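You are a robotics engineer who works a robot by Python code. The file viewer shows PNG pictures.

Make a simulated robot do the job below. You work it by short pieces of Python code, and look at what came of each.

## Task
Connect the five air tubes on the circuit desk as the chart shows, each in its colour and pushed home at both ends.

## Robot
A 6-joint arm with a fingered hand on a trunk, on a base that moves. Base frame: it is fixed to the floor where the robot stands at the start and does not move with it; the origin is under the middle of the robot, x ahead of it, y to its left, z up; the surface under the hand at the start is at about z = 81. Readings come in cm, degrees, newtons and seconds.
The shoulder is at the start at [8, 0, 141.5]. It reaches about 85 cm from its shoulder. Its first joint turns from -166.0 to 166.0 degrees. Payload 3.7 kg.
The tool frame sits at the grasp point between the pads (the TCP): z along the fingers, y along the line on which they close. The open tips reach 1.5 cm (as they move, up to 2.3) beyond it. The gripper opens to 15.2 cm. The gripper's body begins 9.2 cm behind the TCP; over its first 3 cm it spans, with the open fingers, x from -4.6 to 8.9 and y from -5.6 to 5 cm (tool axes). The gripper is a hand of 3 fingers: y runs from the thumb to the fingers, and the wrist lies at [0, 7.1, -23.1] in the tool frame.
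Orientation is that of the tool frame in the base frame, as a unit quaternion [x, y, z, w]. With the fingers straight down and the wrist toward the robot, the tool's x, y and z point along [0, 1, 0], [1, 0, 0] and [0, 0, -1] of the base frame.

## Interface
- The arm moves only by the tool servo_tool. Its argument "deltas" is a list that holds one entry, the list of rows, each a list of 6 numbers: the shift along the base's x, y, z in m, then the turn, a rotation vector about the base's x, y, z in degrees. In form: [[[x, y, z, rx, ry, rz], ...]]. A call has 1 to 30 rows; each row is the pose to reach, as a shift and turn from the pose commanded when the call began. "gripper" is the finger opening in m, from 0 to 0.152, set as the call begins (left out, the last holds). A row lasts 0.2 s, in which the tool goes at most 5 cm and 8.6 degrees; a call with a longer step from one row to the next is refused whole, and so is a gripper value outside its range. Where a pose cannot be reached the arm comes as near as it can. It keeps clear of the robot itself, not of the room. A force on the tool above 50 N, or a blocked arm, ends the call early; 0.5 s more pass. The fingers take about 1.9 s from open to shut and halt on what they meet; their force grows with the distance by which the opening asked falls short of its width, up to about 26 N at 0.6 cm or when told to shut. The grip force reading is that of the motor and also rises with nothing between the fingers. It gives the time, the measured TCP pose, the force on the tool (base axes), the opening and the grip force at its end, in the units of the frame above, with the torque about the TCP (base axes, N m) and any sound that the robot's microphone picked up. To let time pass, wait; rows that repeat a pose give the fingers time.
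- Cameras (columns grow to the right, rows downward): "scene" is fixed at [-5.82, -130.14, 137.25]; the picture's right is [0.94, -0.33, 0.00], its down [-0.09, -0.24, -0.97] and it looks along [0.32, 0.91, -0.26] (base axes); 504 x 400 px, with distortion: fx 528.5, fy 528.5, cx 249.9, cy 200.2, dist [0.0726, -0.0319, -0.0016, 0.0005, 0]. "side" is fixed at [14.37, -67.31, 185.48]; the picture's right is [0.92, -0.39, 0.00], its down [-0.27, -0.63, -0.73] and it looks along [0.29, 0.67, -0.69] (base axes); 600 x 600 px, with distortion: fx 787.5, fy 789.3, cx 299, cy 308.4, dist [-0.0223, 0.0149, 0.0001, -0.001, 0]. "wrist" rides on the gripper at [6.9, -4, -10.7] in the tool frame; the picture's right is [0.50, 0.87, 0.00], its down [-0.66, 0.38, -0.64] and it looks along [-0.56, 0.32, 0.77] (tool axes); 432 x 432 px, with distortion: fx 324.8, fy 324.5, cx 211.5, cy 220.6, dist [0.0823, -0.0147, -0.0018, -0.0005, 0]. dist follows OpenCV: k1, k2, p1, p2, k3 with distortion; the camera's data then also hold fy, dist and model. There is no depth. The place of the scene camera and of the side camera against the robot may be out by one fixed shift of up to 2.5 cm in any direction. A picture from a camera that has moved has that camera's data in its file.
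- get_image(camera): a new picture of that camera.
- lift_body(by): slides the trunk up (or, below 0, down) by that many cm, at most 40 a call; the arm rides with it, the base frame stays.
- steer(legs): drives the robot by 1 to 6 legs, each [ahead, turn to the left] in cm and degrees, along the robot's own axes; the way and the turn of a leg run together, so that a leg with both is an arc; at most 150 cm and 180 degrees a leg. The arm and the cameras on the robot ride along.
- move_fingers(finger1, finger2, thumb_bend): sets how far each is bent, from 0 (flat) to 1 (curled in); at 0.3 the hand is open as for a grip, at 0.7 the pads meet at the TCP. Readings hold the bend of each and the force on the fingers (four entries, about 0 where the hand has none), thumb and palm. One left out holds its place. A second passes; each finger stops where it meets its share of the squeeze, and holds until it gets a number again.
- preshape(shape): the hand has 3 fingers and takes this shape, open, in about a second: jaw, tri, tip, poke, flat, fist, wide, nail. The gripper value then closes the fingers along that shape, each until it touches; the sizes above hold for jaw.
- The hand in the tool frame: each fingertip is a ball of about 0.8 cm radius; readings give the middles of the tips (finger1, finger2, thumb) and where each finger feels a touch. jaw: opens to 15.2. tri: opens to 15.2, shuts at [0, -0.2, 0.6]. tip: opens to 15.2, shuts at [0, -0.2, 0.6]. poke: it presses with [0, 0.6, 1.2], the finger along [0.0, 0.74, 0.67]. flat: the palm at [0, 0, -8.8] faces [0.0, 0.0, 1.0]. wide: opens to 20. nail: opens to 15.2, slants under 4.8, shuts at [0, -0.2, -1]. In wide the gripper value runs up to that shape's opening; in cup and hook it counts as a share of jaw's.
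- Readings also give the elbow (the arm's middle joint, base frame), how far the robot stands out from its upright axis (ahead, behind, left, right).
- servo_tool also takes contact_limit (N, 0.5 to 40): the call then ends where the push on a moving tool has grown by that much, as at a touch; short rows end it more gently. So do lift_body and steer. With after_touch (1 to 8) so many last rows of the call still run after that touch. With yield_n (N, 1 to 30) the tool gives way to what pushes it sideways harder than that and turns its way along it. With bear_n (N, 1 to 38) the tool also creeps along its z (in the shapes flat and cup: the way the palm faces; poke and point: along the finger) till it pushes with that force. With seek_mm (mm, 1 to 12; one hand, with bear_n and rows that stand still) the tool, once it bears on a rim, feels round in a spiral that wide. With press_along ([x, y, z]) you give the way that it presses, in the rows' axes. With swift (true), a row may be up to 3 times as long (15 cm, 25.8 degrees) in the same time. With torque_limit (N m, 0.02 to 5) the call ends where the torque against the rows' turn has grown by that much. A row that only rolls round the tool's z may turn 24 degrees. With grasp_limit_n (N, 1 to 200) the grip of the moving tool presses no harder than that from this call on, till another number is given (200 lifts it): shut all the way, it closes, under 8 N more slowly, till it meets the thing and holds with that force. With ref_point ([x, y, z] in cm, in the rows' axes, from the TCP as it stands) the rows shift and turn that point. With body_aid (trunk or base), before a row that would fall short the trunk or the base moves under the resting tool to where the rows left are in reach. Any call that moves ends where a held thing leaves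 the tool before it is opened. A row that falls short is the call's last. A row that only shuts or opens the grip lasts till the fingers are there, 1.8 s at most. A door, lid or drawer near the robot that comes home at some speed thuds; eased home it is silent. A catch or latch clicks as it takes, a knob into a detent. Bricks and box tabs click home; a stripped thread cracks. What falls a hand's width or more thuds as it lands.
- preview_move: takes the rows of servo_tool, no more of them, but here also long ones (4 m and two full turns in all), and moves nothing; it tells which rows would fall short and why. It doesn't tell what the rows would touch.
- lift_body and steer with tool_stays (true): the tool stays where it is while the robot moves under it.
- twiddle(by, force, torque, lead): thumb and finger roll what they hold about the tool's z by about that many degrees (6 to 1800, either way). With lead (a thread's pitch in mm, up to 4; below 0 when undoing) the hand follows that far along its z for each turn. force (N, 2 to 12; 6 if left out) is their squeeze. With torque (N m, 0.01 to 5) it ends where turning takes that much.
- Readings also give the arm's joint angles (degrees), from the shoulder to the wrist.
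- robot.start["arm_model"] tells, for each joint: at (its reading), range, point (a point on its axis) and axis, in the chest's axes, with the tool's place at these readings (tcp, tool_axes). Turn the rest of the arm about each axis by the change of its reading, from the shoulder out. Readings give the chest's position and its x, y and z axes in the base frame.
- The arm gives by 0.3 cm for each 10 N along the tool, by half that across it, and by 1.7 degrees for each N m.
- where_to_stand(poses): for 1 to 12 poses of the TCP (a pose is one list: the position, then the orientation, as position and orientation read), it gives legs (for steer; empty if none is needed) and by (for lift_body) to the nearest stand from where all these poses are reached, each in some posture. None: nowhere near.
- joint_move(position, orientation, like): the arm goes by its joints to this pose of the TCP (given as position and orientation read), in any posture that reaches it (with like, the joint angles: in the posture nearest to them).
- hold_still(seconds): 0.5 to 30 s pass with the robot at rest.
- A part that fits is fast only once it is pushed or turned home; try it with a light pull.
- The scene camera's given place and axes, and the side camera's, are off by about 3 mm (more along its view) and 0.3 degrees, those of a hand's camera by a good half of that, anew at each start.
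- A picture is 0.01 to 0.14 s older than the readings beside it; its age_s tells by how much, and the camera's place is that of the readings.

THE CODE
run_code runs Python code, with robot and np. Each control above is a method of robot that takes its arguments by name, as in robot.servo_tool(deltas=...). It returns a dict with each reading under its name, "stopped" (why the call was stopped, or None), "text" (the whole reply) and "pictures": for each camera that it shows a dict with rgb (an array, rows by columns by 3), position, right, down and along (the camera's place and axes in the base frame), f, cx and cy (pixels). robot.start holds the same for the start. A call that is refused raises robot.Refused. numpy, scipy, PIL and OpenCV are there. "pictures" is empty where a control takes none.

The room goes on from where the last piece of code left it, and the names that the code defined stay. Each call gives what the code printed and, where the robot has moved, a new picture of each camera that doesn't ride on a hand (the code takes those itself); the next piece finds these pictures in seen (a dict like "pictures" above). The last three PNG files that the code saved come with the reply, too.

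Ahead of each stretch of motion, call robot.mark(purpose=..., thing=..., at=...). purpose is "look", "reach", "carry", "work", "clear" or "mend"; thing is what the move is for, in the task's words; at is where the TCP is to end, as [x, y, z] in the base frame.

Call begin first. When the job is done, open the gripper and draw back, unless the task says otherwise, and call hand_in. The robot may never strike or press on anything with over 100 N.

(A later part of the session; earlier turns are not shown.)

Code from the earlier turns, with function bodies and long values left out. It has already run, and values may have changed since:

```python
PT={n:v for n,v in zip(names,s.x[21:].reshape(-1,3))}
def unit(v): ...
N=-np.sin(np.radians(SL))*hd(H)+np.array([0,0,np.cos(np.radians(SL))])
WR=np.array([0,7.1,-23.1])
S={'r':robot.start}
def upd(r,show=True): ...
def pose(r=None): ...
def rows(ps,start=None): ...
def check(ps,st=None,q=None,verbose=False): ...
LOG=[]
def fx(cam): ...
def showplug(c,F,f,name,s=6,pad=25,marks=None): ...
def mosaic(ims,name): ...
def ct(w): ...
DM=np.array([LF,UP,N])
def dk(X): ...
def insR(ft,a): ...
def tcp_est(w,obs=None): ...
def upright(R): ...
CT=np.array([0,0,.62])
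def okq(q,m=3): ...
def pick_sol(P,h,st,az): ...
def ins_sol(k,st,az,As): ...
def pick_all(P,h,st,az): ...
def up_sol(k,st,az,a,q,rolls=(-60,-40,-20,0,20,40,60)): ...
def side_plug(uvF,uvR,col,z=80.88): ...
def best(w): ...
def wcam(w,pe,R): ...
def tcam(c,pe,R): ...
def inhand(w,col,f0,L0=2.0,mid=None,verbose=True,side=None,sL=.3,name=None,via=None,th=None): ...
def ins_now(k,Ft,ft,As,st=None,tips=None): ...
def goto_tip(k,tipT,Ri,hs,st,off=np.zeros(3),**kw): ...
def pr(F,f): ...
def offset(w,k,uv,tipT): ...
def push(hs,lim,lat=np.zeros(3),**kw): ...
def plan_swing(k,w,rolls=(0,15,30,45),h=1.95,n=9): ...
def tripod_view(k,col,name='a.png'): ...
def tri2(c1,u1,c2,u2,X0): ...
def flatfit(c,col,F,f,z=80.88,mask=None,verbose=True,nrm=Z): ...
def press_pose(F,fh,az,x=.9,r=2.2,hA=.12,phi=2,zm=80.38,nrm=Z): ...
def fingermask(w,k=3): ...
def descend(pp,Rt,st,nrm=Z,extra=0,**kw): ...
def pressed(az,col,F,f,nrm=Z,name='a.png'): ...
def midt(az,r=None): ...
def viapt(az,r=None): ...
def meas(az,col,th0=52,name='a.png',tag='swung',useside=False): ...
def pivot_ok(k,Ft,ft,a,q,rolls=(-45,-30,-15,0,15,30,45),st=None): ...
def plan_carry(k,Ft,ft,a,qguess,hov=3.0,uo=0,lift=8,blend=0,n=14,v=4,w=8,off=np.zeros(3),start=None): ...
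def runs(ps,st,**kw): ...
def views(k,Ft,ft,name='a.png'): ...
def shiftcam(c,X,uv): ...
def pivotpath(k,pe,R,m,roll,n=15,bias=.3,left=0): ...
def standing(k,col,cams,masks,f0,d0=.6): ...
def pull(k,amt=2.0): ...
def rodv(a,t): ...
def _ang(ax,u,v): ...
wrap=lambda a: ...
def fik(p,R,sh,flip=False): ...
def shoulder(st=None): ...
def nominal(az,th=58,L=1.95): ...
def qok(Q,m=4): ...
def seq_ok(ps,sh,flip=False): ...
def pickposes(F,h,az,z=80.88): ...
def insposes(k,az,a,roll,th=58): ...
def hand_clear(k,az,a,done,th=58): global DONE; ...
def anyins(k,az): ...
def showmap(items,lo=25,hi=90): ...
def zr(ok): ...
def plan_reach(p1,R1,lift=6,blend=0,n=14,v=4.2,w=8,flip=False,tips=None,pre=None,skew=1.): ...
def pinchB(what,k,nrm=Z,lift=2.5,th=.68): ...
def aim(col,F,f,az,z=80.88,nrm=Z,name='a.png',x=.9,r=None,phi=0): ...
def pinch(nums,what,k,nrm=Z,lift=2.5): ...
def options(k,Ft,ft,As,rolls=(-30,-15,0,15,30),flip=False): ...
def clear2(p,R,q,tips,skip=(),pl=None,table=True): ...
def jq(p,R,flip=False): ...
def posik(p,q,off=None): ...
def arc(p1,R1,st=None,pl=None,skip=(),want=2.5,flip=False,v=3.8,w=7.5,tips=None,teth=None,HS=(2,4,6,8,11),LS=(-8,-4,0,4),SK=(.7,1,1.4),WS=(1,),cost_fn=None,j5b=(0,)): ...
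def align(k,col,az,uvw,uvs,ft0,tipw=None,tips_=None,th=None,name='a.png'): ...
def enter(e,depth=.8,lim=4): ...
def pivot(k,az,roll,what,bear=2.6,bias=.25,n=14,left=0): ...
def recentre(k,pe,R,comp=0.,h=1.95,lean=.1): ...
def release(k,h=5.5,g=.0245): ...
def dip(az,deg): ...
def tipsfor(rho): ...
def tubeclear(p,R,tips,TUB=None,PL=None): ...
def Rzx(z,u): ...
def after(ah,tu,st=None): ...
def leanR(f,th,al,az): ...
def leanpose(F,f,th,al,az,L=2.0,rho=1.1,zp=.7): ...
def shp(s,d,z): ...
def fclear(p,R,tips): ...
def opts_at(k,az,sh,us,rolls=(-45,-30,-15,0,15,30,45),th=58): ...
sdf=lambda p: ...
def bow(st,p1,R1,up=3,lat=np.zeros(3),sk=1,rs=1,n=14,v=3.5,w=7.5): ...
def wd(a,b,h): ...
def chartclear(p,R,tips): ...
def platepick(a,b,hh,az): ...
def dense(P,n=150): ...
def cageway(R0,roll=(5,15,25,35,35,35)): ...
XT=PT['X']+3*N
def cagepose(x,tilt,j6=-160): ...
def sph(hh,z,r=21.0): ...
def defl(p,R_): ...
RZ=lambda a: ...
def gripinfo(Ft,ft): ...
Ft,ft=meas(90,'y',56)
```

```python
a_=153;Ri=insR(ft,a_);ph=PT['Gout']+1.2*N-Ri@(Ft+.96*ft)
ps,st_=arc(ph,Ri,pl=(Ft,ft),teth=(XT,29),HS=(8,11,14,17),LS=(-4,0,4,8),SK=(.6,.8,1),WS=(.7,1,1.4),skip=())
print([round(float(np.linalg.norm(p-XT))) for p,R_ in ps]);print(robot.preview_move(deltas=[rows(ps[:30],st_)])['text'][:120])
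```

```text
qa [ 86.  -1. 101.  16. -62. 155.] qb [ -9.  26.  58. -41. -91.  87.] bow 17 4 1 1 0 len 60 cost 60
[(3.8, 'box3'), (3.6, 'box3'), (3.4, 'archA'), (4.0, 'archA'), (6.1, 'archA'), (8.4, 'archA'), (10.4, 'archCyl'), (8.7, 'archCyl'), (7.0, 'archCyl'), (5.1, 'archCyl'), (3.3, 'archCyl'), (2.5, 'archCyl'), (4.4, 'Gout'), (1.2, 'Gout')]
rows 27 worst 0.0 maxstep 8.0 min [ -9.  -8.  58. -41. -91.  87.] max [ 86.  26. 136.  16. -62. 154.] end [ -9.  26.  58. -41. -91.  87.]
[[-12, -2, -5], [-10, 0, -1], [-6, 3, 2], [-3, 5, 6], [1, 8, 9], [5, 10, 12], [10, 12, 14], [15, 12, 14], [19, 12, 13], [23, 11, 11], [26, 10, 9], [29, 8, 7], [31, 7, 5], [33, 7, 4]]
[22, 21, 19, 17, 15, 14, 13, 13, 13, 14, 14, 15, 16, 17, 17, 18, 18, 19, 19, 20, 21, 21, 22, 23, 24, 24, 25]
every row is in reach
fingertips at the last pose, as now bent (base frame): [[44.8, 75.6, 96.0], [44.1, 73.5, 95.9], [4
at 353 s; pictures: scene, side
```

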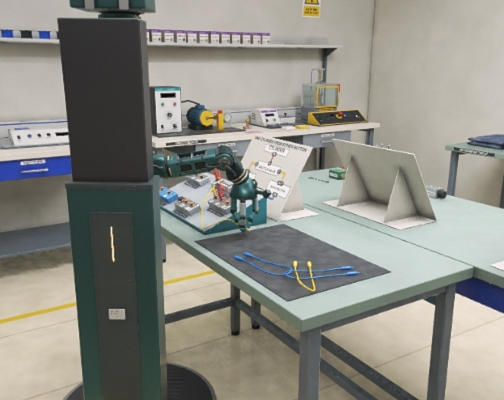

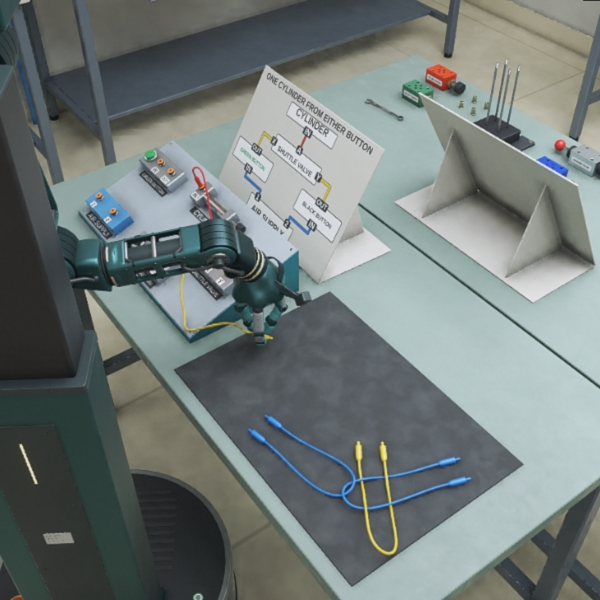

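```python
def front(P):
    D=dk(P);i=np.abs(D[:,0]-5).argmin();return 3*max(0,D[i,1]+1)+2*max(0,11-D[i,2])
ps,st_=arc(ph,Ri,pl=(Ft,ft),teth=(XT,29),HS=(11,14,17),LS=(-12,-9,-6,-3),SK=(.6,.8,1),WS=(.7,1,1.4),cost_fn=front)
print([round(float(np.linalg.norm(p-XT))) for p,R_ in ps]);print(robot.preview_move(deltas=[rows(ps[:30],st_)])['text'][:120])
```

```text
qa [ 86.  -1. 101.  16. -62. 155.] qb [ -9.  26.  58. -41. -91.  87.] bow 11 -6 0.6 1 0 len 55 cost 56
[(5.7, 'box3'), (6.1, 'box3'), (3.9, 'archA'), (2.8, 'archA'), (2.6, 'archA'), (3.0, 'archX'), (3.1, 'archX'), (3.8, 'archX'), (5.9, 'archX'), (4.5, 'archCyl'), (3.2, 'archCyl'), (3.9, 'archCyl'), (3.4, 'Gout'), (1.2, 'Gout')]
rows 27 worst 0.0 maxstep 10.0 min [ -9. -21.  58. -41. -91.  87.] max [ 86.  26. 141.  16. -62. 154.] end [ -9.  26.  58. -41. -91.  87.]
[[-12, -3, -4], [-10, -1, 1], [-7, -1, 5], [-3, -1, 8], [0, -1, 9], [4, -1, 10], [7, 0, 10], [11, 0, 10], [15, 1, 9], [20, 2, 8], [24, 3, 7], [28, 5, 5], [31, 6, 4], [33, 7, 4]]
[22, 21, 19, 17, 16, 14, 13, 12, 11, 10, 9, 9, 8, 8, 8, 9, 10, 11, 12, 14, 16, 18, 20, 22, 23, 24, 25]
every row is in reach
fingertips at the last pose, as now bent (base frame): [[44.8, 75.6, 96.0], [44.1, 73.5, 95.9], [4
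at 353 s; pictures: scene, side
```

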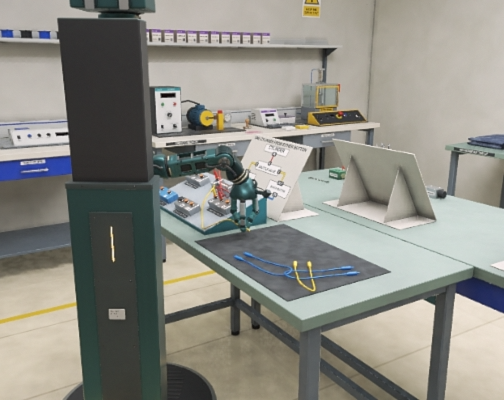

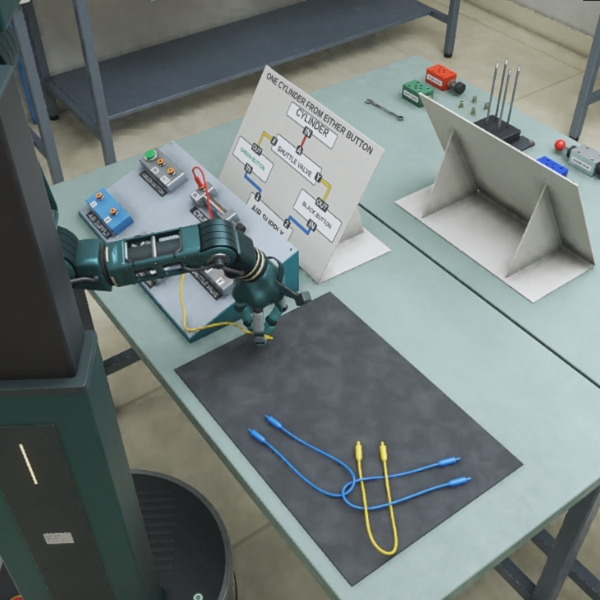

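```python
robot.mark(purpose='carry',thing='yellow tube, second plug, to GREEN BUTTON OUT',at=ph.tolist())
r=runs(ps,st_)
w,c,sd_,sc_=views('Gout',Ft,ft)
```

```text
{'stopped': None, 'time': 358.7, 'position': [43.65, 74.25, 95.64], 'wrist_force': [-0.2, -0.2, -0.1], 'moment': [0.04, -0.03, 0.02], 'finger_gap': 0.81, 'grasp_force': 9.7, 'bend': [0.64, 0.7, 0.7], 'finger forces': [7.7, 5.8, 0.0, 0.0, 5.6, 0.1], 'fingertips': [[1.36, 0.87, 0.85], [-0.75, 0.38, 0.46], [-0.05, -0.91, 0.7]], 'joint angles': [-8.2, 26.1, 0.0, 59.7, -40.6, -91.0, 86.3]}
  > touch: [[0.97, 0.62, 0.81], [-0.04, 0.48, 0.62], [0.35, -0.65, 1.24]]
  > joints allow a turn about the tool's z of: [80.0, -40.0]
tip-port (a,b,h) [-0.07  0.27  1.32] dir [ 0.  0. -1.]
[[187.6, 139.3], [201.6, 157.7], [164.1, 114.6]]
[[168.5, 164.5], [166.6, 161.4], [169.8, 169.3]]
[[200.4, 171.2], [199.6, 169.1], [200.8, 174.3]]
at 359 s; pictures: scene, side, a.png
```

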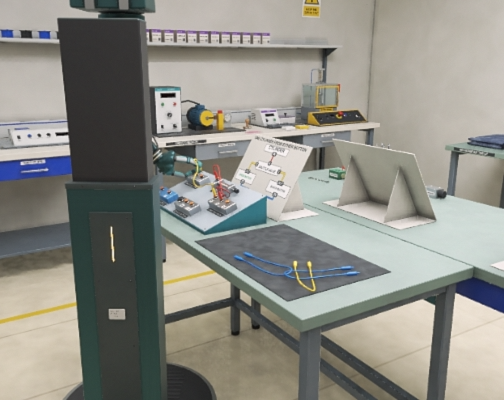

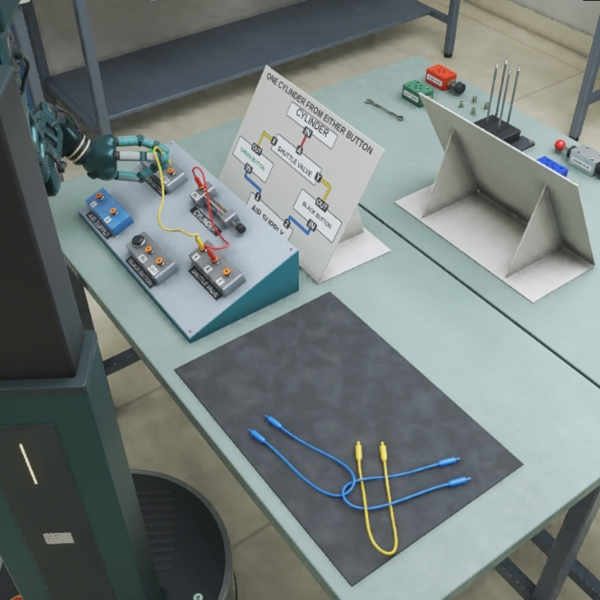

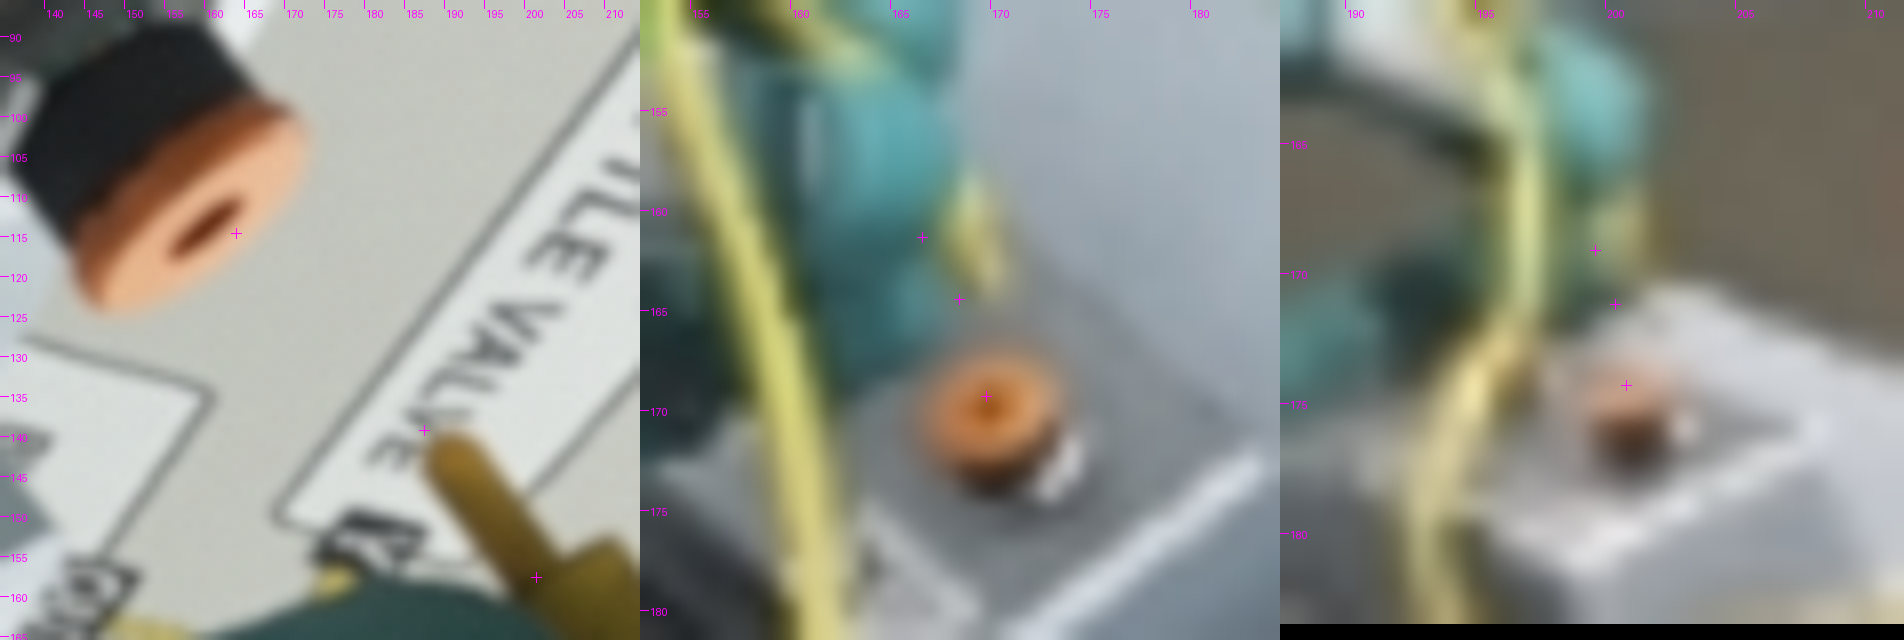

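```python
Ft,ft,e,x,R=align('Gout','y',90,(160.3,114.0),(169.9,169.8),ft,(190.2,141.2),(170.0,163.9))
print((R@ft)@DM.T)
```

```text
F [ 0.54 -0.75  2.04] tip [ 0.62 -1.35  2.64] theta 45.0 az -82.2 L 1.86 off [ 0.11  0.   -0.01]
tip-port [-0.76  1.01  1.53] (readings only [-0.8   0.91  1.43] )
model tip: wrist [[191.29 144.73]] side [[172.46 163.63]]
two-view tip-port [-0.26  0.63  1.49] [-0.08 -0.    0.01 -0.19]
[-0.23  0.22 -0.95]
at 359 s; pictures: none, as the robot has not moved
```

```python
w=LOG[-1];s2=shiftcam(sd_,PT['Gout'],(169.9,169.8));cw=wcam(w,x,R)
tipW,res=tri2(cw,(190.2,141.2),s2,(170.0,163.9),PT['Gout']+1.4*N);tipT=R.T@(tipW-x);m=midt(90)
f2=unit(tipT-m);F2=tipT-.96*f2;print('tip',tipT,'mid',m,'theta',np.degrees(np.arccos(f2[2])),'az',np.degrees(np.arctan2(f2[1],f2[0])),'L',np.linalg.norm(F2-m),'dir',(R@f2)@DM.T)
w2=dict(w);w2['rgb']=np.clip(w['rgb']*1.7,0,255).astype(np.uint8)
mosaic([showplug(ct(w2),F2,f2,None,6,20),showplug(tcam(s2,x,R),F2,f2,None,24,7)],'a.png')
```

```text
tip [ 0.98 -1.64  2.24] mid [0.46 0.55 0.72] theta 55.7968278842173 az -76.79726808685743 L 1.7584690850089948 dir [-0.09  0.08 -0.99]
at 359 s; pictures: a.png
```

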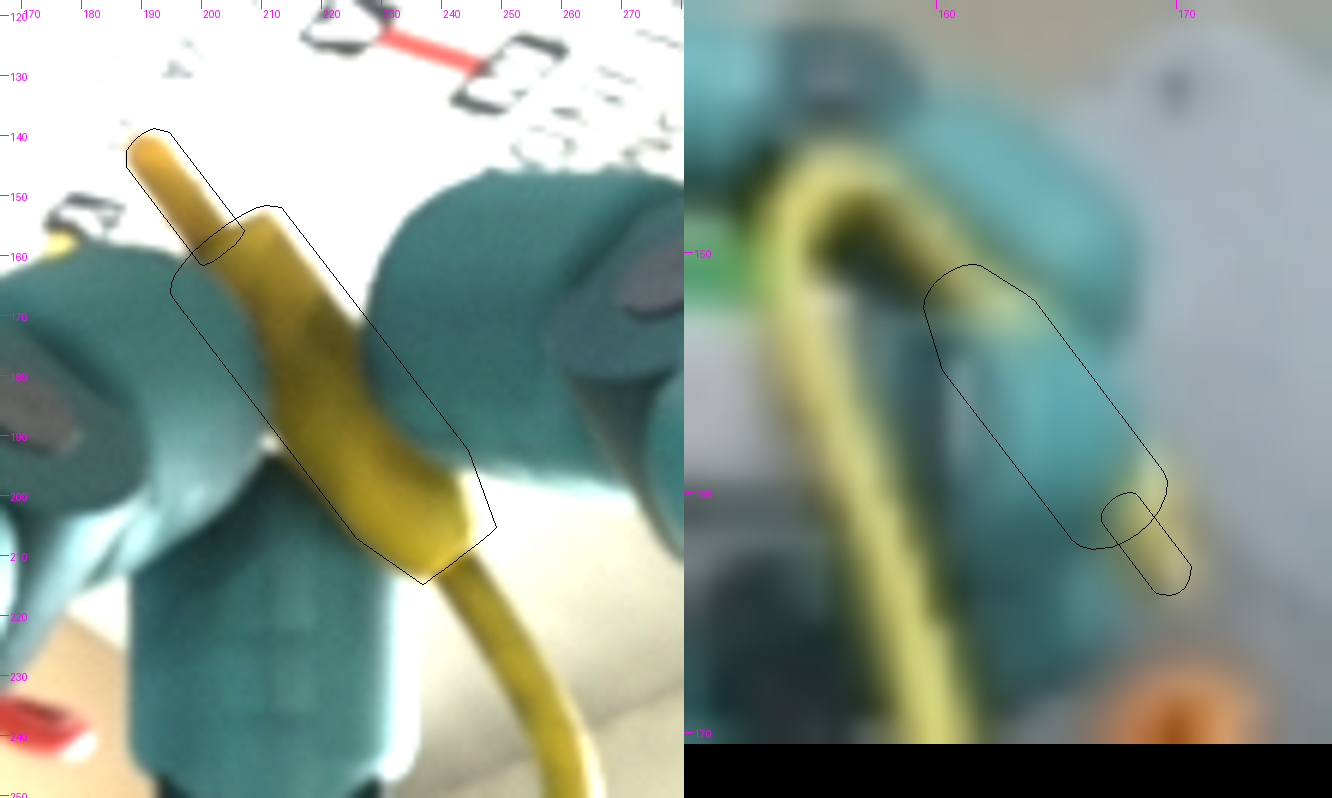

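```python
Ft,ft=F2,f2;e=np.array([-.26,.63,1.49])
def nudge(dd,n=4,**kw):
    ts=[.25,.65,.92,1,1] if n==4 else np.linspace(0,1,n+1)[1:]
    return upd(robot.servo_tool(deltas=[[[*((np.array([dd[0]*min(1,1.5*t),dd[1]*min(1,1.5*t),dd[2]*t])@DM)/100).tolist(),0,0,0] for t in ts]],**kw))
robot.mark(purpose='carry',thing='yellow tube, second plug, nose into GREEN BUTTON OUT',at=(pose()[0]-(e+[0,0,.3])@DM).tolist())
r=nudge([-e[0],-e[1],.4-e[2]],contact_limit=2.5)
w,c,sd_,sc_=views('Gout',Ft,ft)
```

```text
{'stopped': None, 'time': 359.9, 'position': [43.21, 74.58, 94.41], 'wrist_force': [0.4, 0.1, 0.3], 'moment': [-0.03, 0.02, 0.0], 'finger_gap': 0.81, 'grasp_force': 9.3, 'bend': [0.64, 0.7, 0.7], 'finger forces': [7.9, 5.8, 0.0, 0.1, 5.6, 0.0], 'fingertips': [[1.36, 0.87, 0.85], [-0.75, 0.38, 0.46], [-0.05, -0.91, 0.7]], 'joint angles': [-8.8, 27.4, 0.0, 54.6, -40.5, -88.4, 89.3]}
  > touch: [[0.88, 0.62, 0.74], [-0.05, 0.51, 0.64], [0.33, -0.71, 1.26]]
  > joints allow a turn about the tool's z of: [80.0, -30.0]
tip-port (a,b,h) [ 0.05 -0.18  0.32] dir [-0.09  0.08 -0.99]
[[190.1, 141.2], [203.5, 158.7], [187.7, 134.2]]
[[168.4, 168.7], [166.1, 165.7], [169.8, 169.3]]
[[200.1, 173.8], [199.1, 171.8], [200.8, 174.3]]
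at 360 s; pictures: scene, side, a.png
```

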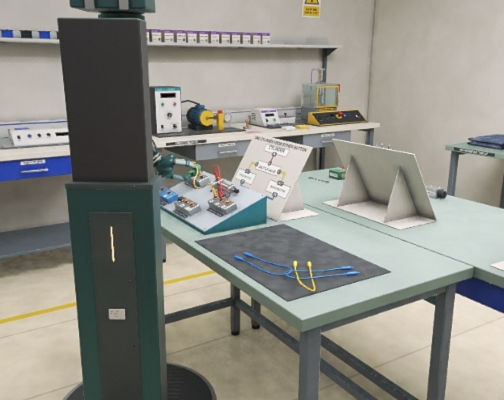

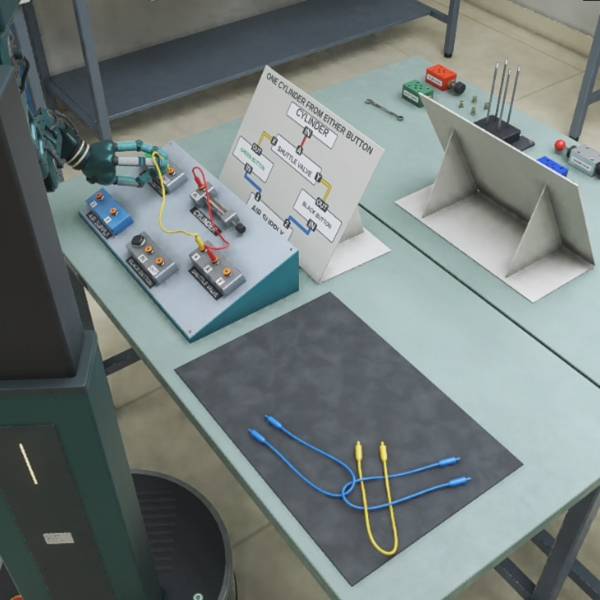

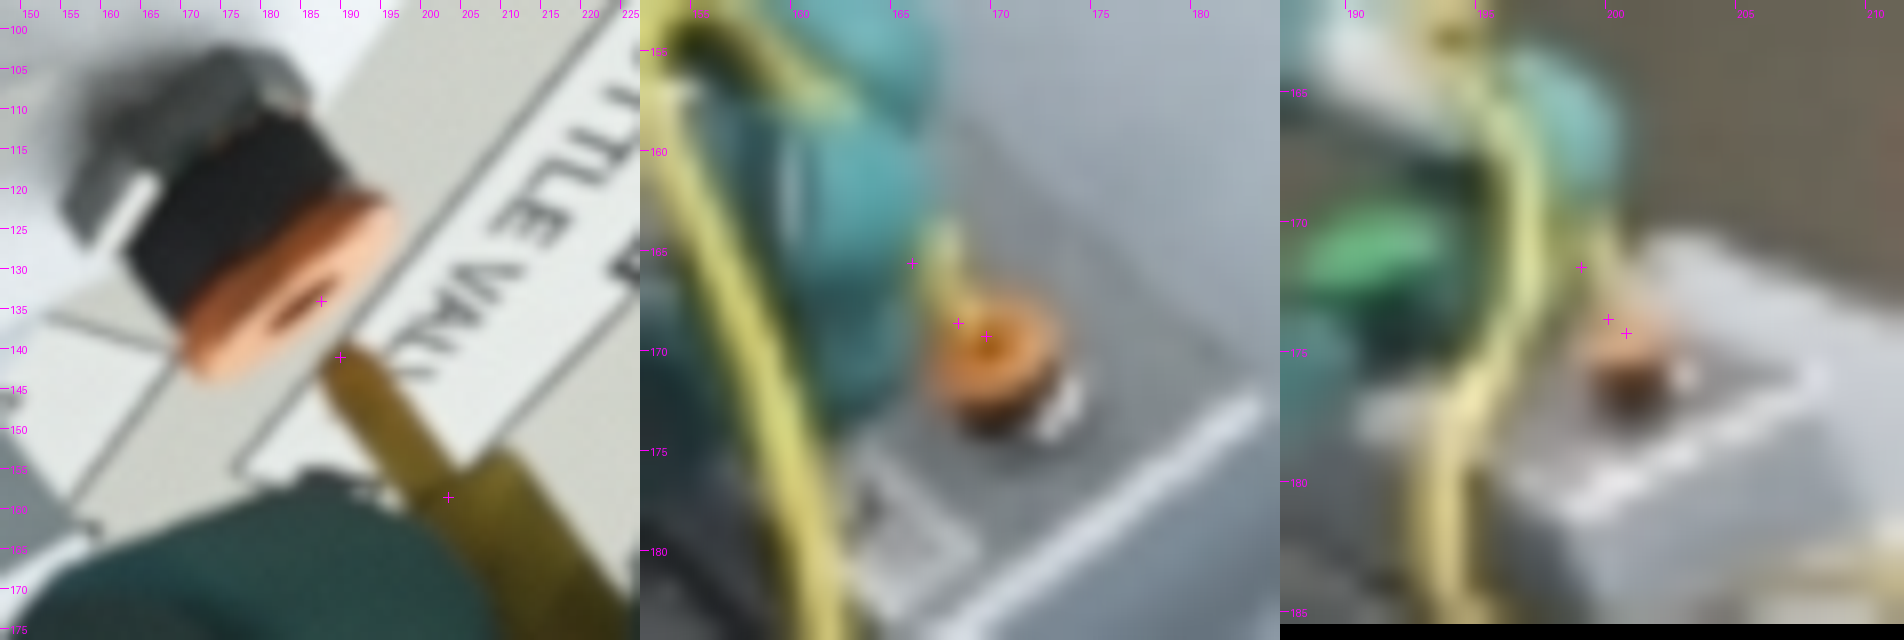

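```python
def two(k,uvw,uvs,tipw,tips_):
    w=LOG[-1];e0,x,R=offset(w,k,uvw,tipT);cw=wcam(w,x,R);s2=shiftcam(sd_,PT[k],uvs)
    X,res=tri2(cw,tipw,s2,tips_,x+R@tipT);e=(X-PT[k])@DM.T;print('two-view',e,res);return e,e0
e,e0=two('Gout',(185.4,134.6),(169.9,169.8),(190.2,141.0),(168.8,168.3))
e=(e+e0)/2;print(e)
def enter2(e,depth=.4,lim=2.2):
    hs=list(np.arange(min(e[2]-.12,.25),-depth,-.08))+[-depth,-depth]
    r=upd(robot.servo_tool(deltas=[[[*((np.array([-e[0],-e[1],h-e[2]])@DM)/100).tolist(),0,0,0] for h in hs]],contact_limit=lim));print('force',np.array(r['wrist_force'])@DM.T);return r
assert np.hypot(e[0],e[1])<.3
r=enter2(e)
w,c,sd_,sc_=views('Gout',Ft,ft)
```

```text
tip-port [ 0.1  -0.11  0.37] (readings only [ 0.05 -0.18  0.32] )
two-view [ 0.08 -0.07  0.37] [ 0.28  0.01 -0.04  0.69]
[ 0.09 -0.09  0.37]
{'stopped': "stopped in row 8: the force on the tool changed by as much as was asked; the commanded pose now lies on the row's line, as far along as the tool got", 'time': 362.0, 'position': [43.54, 74.53, 93.98], 'wrist_force': [0.0, -0.1, -0.1], 'moment': [0.0, 0.04, 0.0], 'finger_gap': 0.8, 'grasp_force': 9.8, 'bend': [0.65, 0.7, 0.7], 'finger forces': [8.4, 6.0, 0.0, 0.0, 6.2, 0.1], 'fingertips': [[1.36, 0.87, 0.85], [-0.75, 0.38, 0.46], [-0.05, -0.91, 0.7]], 'joint angles': [-8.4, 27.6, 0.0, 53.1, -40.6, -87.2, 89.8]}
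  > touch: [[0.9, 0.57, 0.84], [-0.1, 0.46, 0.55], [0.27, -0.78, 1.29]]
  > joints allow a turn about the tool's z of: [80.0, -30.0]
  > stopped in row 8: the force on the tool changed by as much as was asked; the commanded pose now lies on the row's line, as far along as the tool got
force [-0.1  -0.06 -0.09]
tip-port (a,b,h) [-0.07 -0.12 -0.13] dir [-0.09  0.08 -0.99]
[[190.1, 141.2], [203.5, 158.7], [194.4, 141.8]]
[[169.8, 170.2], [167.5, 167.2], [169.8, 169.3]]
[[200.8, 174.8], [199.7, 172.8], [200.8, 174.3]]
at 362 s; pictures: scene, side, a.png
```

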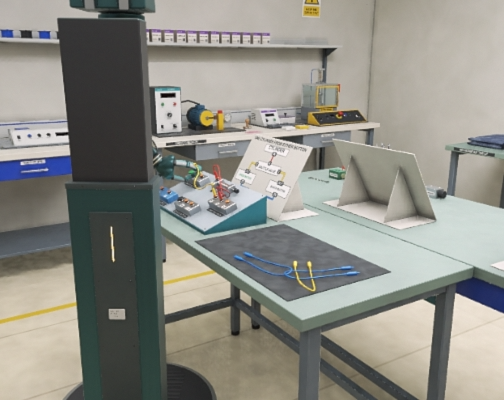

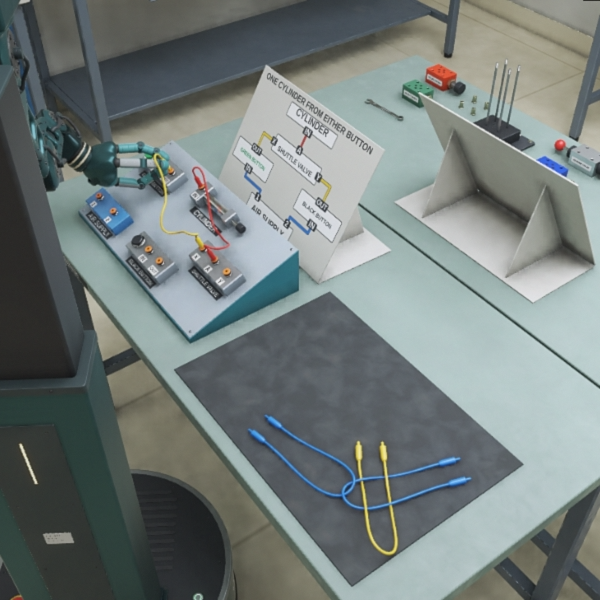

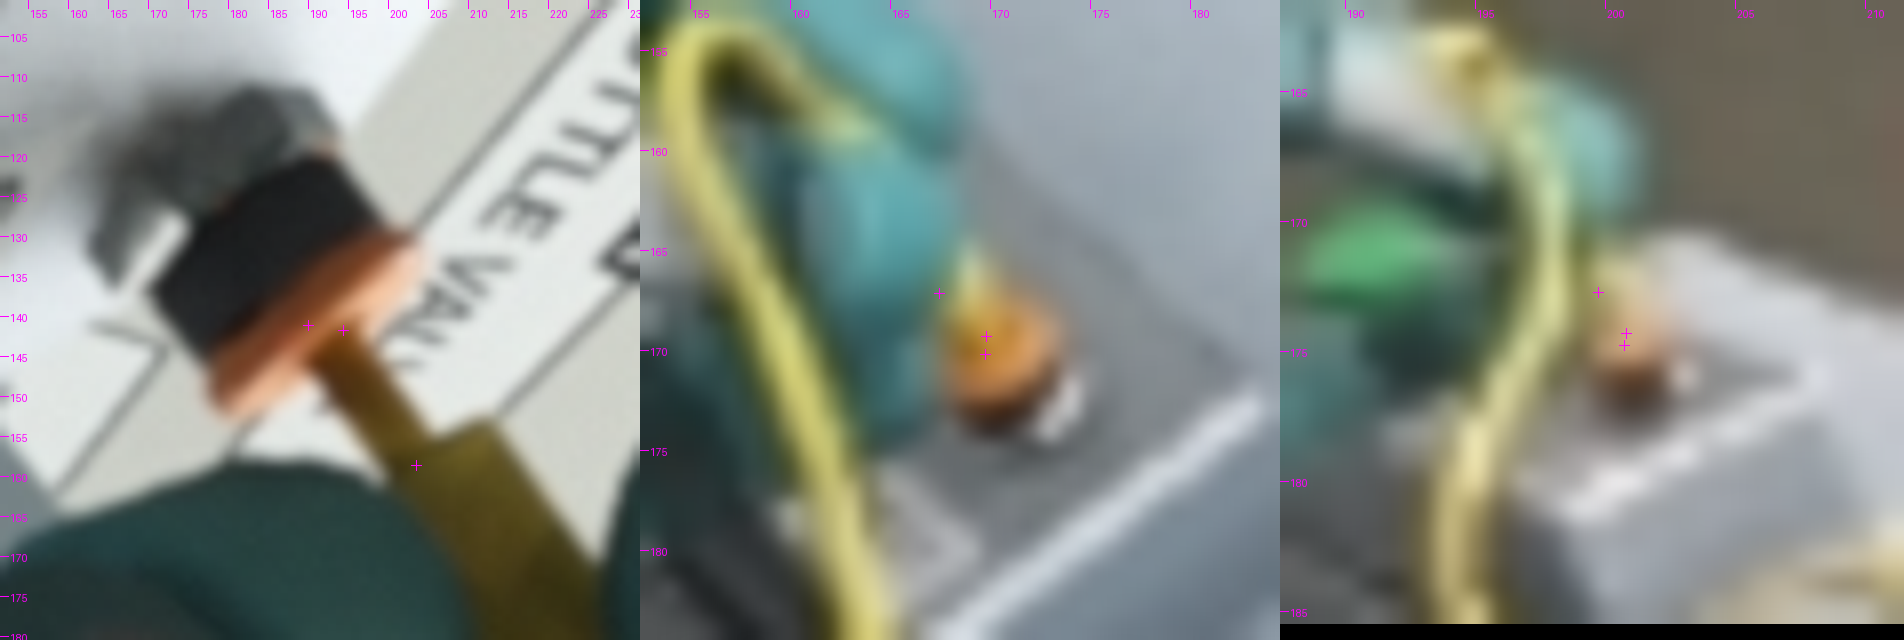

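```python
r=upd(robot.servo_tool(deltas=[[[*(-h*N/100).tolist(),0,0,0] for h in(.06,.12,.18,.24,.3,.3,.3)]],contact_limit=3.2));print('force',np.array(r['wrist_force'])@DM.T)
w,c,sd_,sc_=views('Gout',Ft,ft)
```

```text
{'stopped': "stopped in row 5: the force on the tool changed by as much as was asked; the commanded pose now lies on the row's line, as far along as the tool got", 'time': 363.4, 'position': [43.44, 74.49, 93.83], 'wrist_force': [0.4, 1.5, 1.5], 'moment': [0.02, -0.04, 0.03], 'finger_gap': 0.8, 'grasp_force': 10.3, 'bend': [0.65, 0.7, 0.7], 'finger forces': [8.5, 6.3, 0.0, 0.0, 5.5, 0.0], 'fingertips': [[1.59, 0.81, 0.82], [-0.75, 0.38, 0.46], [-0.03, -0.98, 0.64]], 'joint angles': [-8.5, 27.7, 0.0, 52.7, -40.6, -87.0, 90.1]}
  > touch: [[0.84, 0.57, 0.88], [-0.06, 0.47, 0.6], [0.29, -0.86, 1.35]]
  > joints allow a turn about the tool's z of: [80.0, -30.0]
  > stopped in row 5: the force on the tool changed by as much as was asked; the commanded pose now lies on the row's line, as far along as the tool got
force [1.37 1.2  1.16]
tip-port (a,b,h) [-0.05 -0.23 -0.27] dir [-0.09  0.08 -0.99]
[[190.1, 141.2], [203.5, 158.7], [198.0, 143.7]]
[[169.6, 170.9], [167.3, 167.9], [169.8, 169.3]]
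[[200.6, 175.2], [199.6, 173.2], [200.8, 174.3]]
at 363 s; pictures: scene, side, a.png
```

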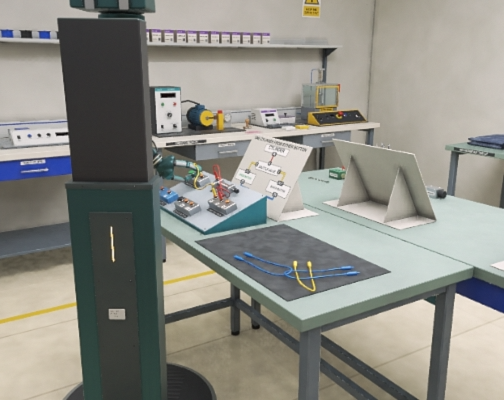

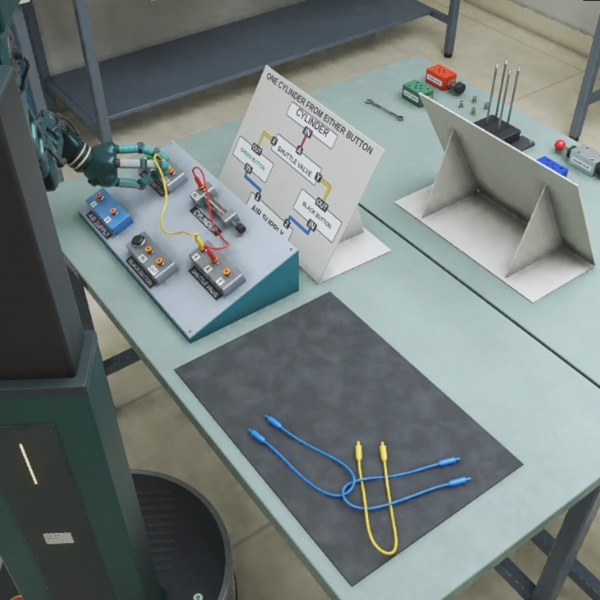

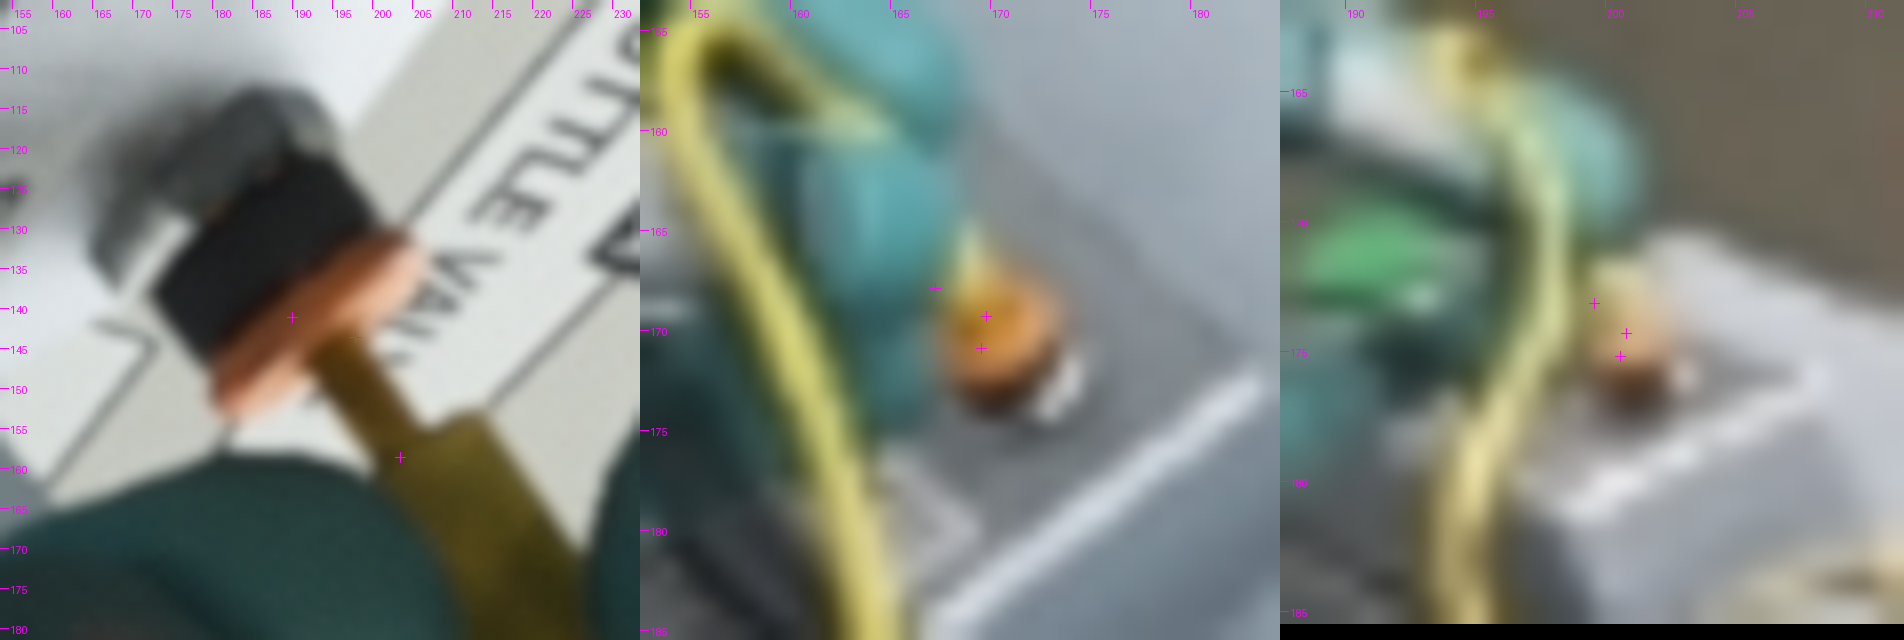

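```python
w=LOG[-1];m=midt(90);pe,R=best(w)
for ro in (-45,-35,-25):
    ps=pivotpath('Gout',pe,R,m,ro,n=14,bias=.25);wv,Q=check(ps);d=ps[-1][1].T@(PT['X']-PT['Gout']);print(ro,'X at az',np.degrees(np.arctan2(d[1],d[0])))
w,c,pe,R=pivot('Gout',90,-40,'yellow plug in GREEN BUTTON OUT: bring the hand upright over it',n=16)
```

```text
rows 14 worst 0.0 maxstep 6.0 min [  -8.   23.   53.  -41. -100.   87.] max [ 21.  29.  89.  28. -87.  93.] end [ 21.  23.  89.  28. -95.  93.]
-45 X at az 141.00530294661382
rows 14 worst 0.0 maxstep 6.0 min [  -8.   25.   53.  -41. -103.   83.] max [ 20.  28.  86.  28. -87.  90.] end [  20.   25.   86.   28. -101.   85.]
-35 X at az 151.0053029466138
rows 14 worst 0.0 maxstep 6.0 min [  -8.   27.   53.  -41. -106.   77.] max [ 20.  28.  83.  27. -87.  90.] end [  20.   27.   83.   27. -106.   77.]
-25 X at az 161.0053029466138
pinch-port [ 0.13 -0.48  2.41]
rows 16 worst 0.0 maxstep 5.0 min [  -8.   24.   53.  -41. -101.   85.] max [ 21.  29.  87.  28. -87.  90.] end [ 21.  24.  87.  28. -98.  89.]
[(np.float64(1.3979628196513292), 'box1'), (np.float64(1.504612889869113), 'box1'), (np.float64(1.6119379741274582), 'box1')]
{'stopped': None, 'time': 367.0, 'position': [43.89, 74.69, 94.31], 'wrist_force': [-0.3, -1.7, 2.9], 'moment': [0.0, -0.09, -0.03], 'finger_gap': 0.83, 'grasp_force': 5.3, 'bend': [0.66, 0.71, 0.68], 'finger forces': [5.3, 5.0, 0.1, 0.0, 0.1, 0.1], 'fingertips': [[1.29, 0.74, 0.7], [-0.62, 0.38, 0.61], [0.04, -1.26, 0.55]], 'joint angles': [20.7, 24.6, 0.0, 86.4, 28.3, -97.6, 88.2]}
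  > touch: [[0.73, 0.71, 0.71], [-0.24, 0.54, 0.66], -]
  > joints allow a turn about the tool's z of: [80.0, -30.0]
force [-1.59  0.36  2.96]
centre-port [ 0.15 -0.82  2.01] z [-0.  0. -1.]
port axis in tool [0.54 0.63 2.63]
pinch [0.24 0.62 0.69] [-0.17 -0.23  1.95]
at 367 s; pictures: scene, side, a.png
```

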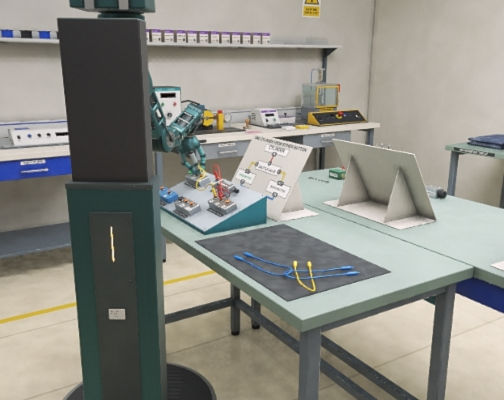

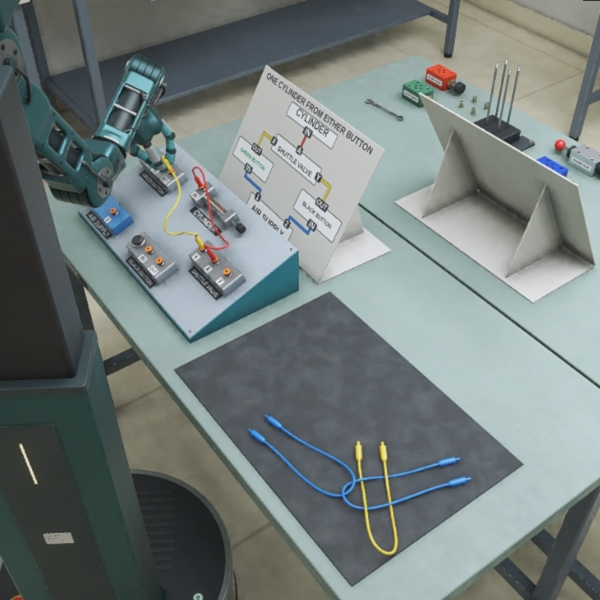

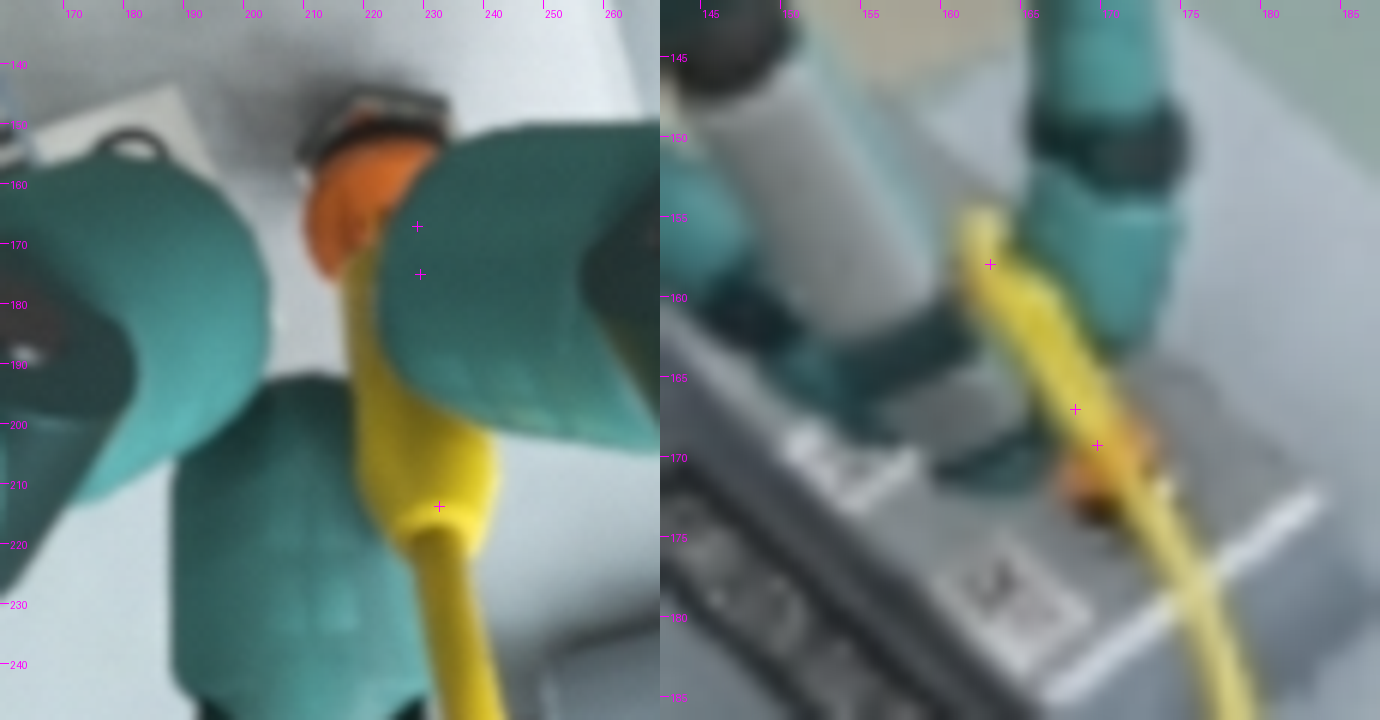

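```python
sd_=fx('side');s2=shiftcam(sd_,PT['Gout'],(169.9,169.8))
cw=shiftcam(c,PT['Gout'],(225.3,167.0))
Fs_,fs_=standing('Gout','y',[cw],[fingermask(w,4)],-N,.7)
print('plug in tool',R.T@(Fs_-pe),R.T@fs_,'pinch L',(Fs_-(pe+R@midt(90)))@fs_)
mosaic([showplug(cw,Fs_,fs_,None,8,15),showplug(s2,Fs_,fs_,None,26,7)],'a.png')
```

```text
gap 0.60 tilt 5.9 lean [-0.09 -0.05]
plug in tool [0.54 0.78 2.03] [ 0.1  -0.05  0.99] pinch L 1.3602149580447616
at 367 s; pictures: a.png
```

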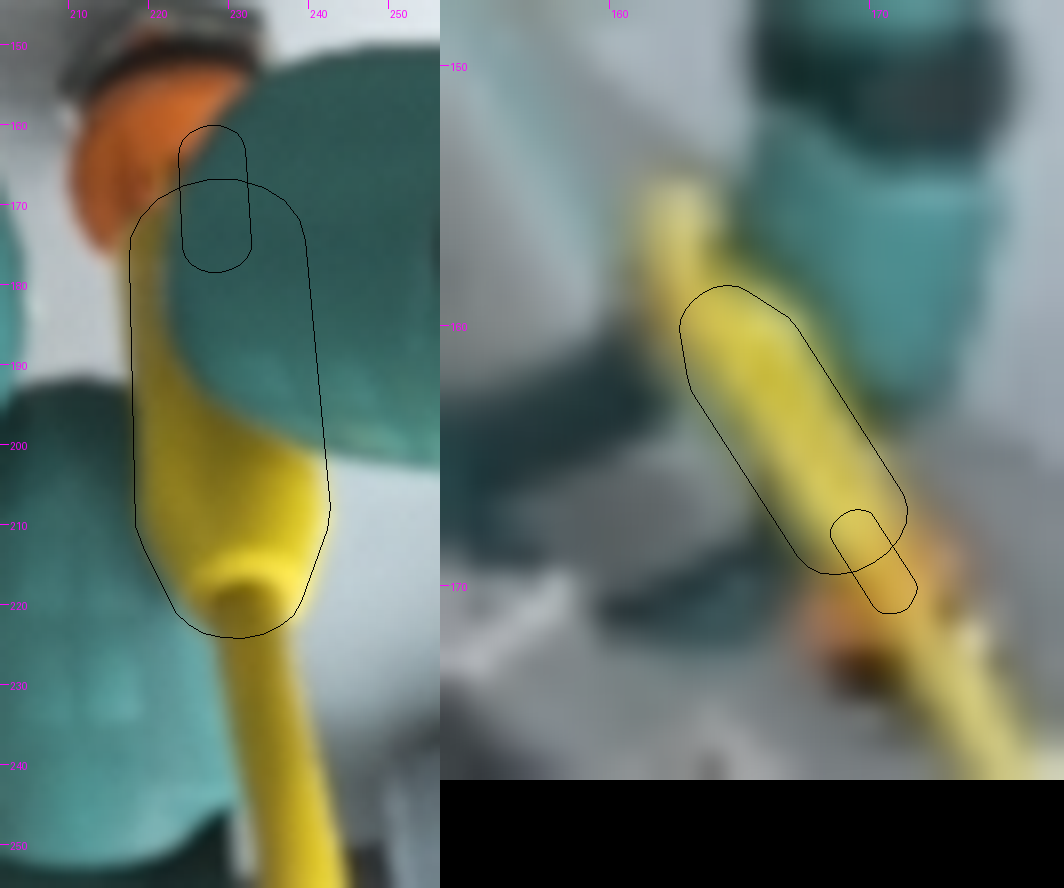

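```python
def recentre2(k,pe,R,xy,comp=0.,h=1.85,g=.024):
    d=R@np.array([xy[0],xy[1],0]);d-=(d@N)*N;d=d+N*(h-(pe+R@CT-PT[k])@N)
    L=[.5*comp*N,.9*comp*N]+[comp*N+d*t for t in(.3,.75,1,1)]
    r=upd(robot.servo_tool(deltas=[[[*(x/100).tolist(),0,0,0] for x in L]],gripper=g))
    w,c,pe,R=tripod_view(k,None);print('port axis in tool',R.T@(PT[k]-pe));return w,c,pe,R
w,c,pe,R=recentre2('Gout',pe,R,(.43,.76),comp=.15)
```

```text
{'stopped': None, 'time': 368.3, 'position': [44.62, 74.53, 94.37], 'wrist_force': [0.1, -0.6, 0.1], 'moment': [0.02, 0.01, -0.03], 'finger_gap': 2.45, 'grasp_force': 0.1, 'bend': [0.63, 0.64, 0.64], 'finger forces': [0.0, 0.0, 0.0, 0.0, 0.0, 0.0], 'fingertips': [[1.76, 1.0, 0.6], [-1.81, 1.03, 0.57], [-0.02, -2.0, 0.68]], 'joint angles': [21.6, 25.2, 0.0, 85.7, 28.5, -97.9, 87.3]}
  > joints allow a turn about the tool's z of: [80.0, -30.0]
centre-port [-0.17 -0.13  1.88] z [-0. -0. -1.]
port axis in tool [ 0.21 -0.05  2.5 ]
at 368 s; pictures: scene, side, a.png
```

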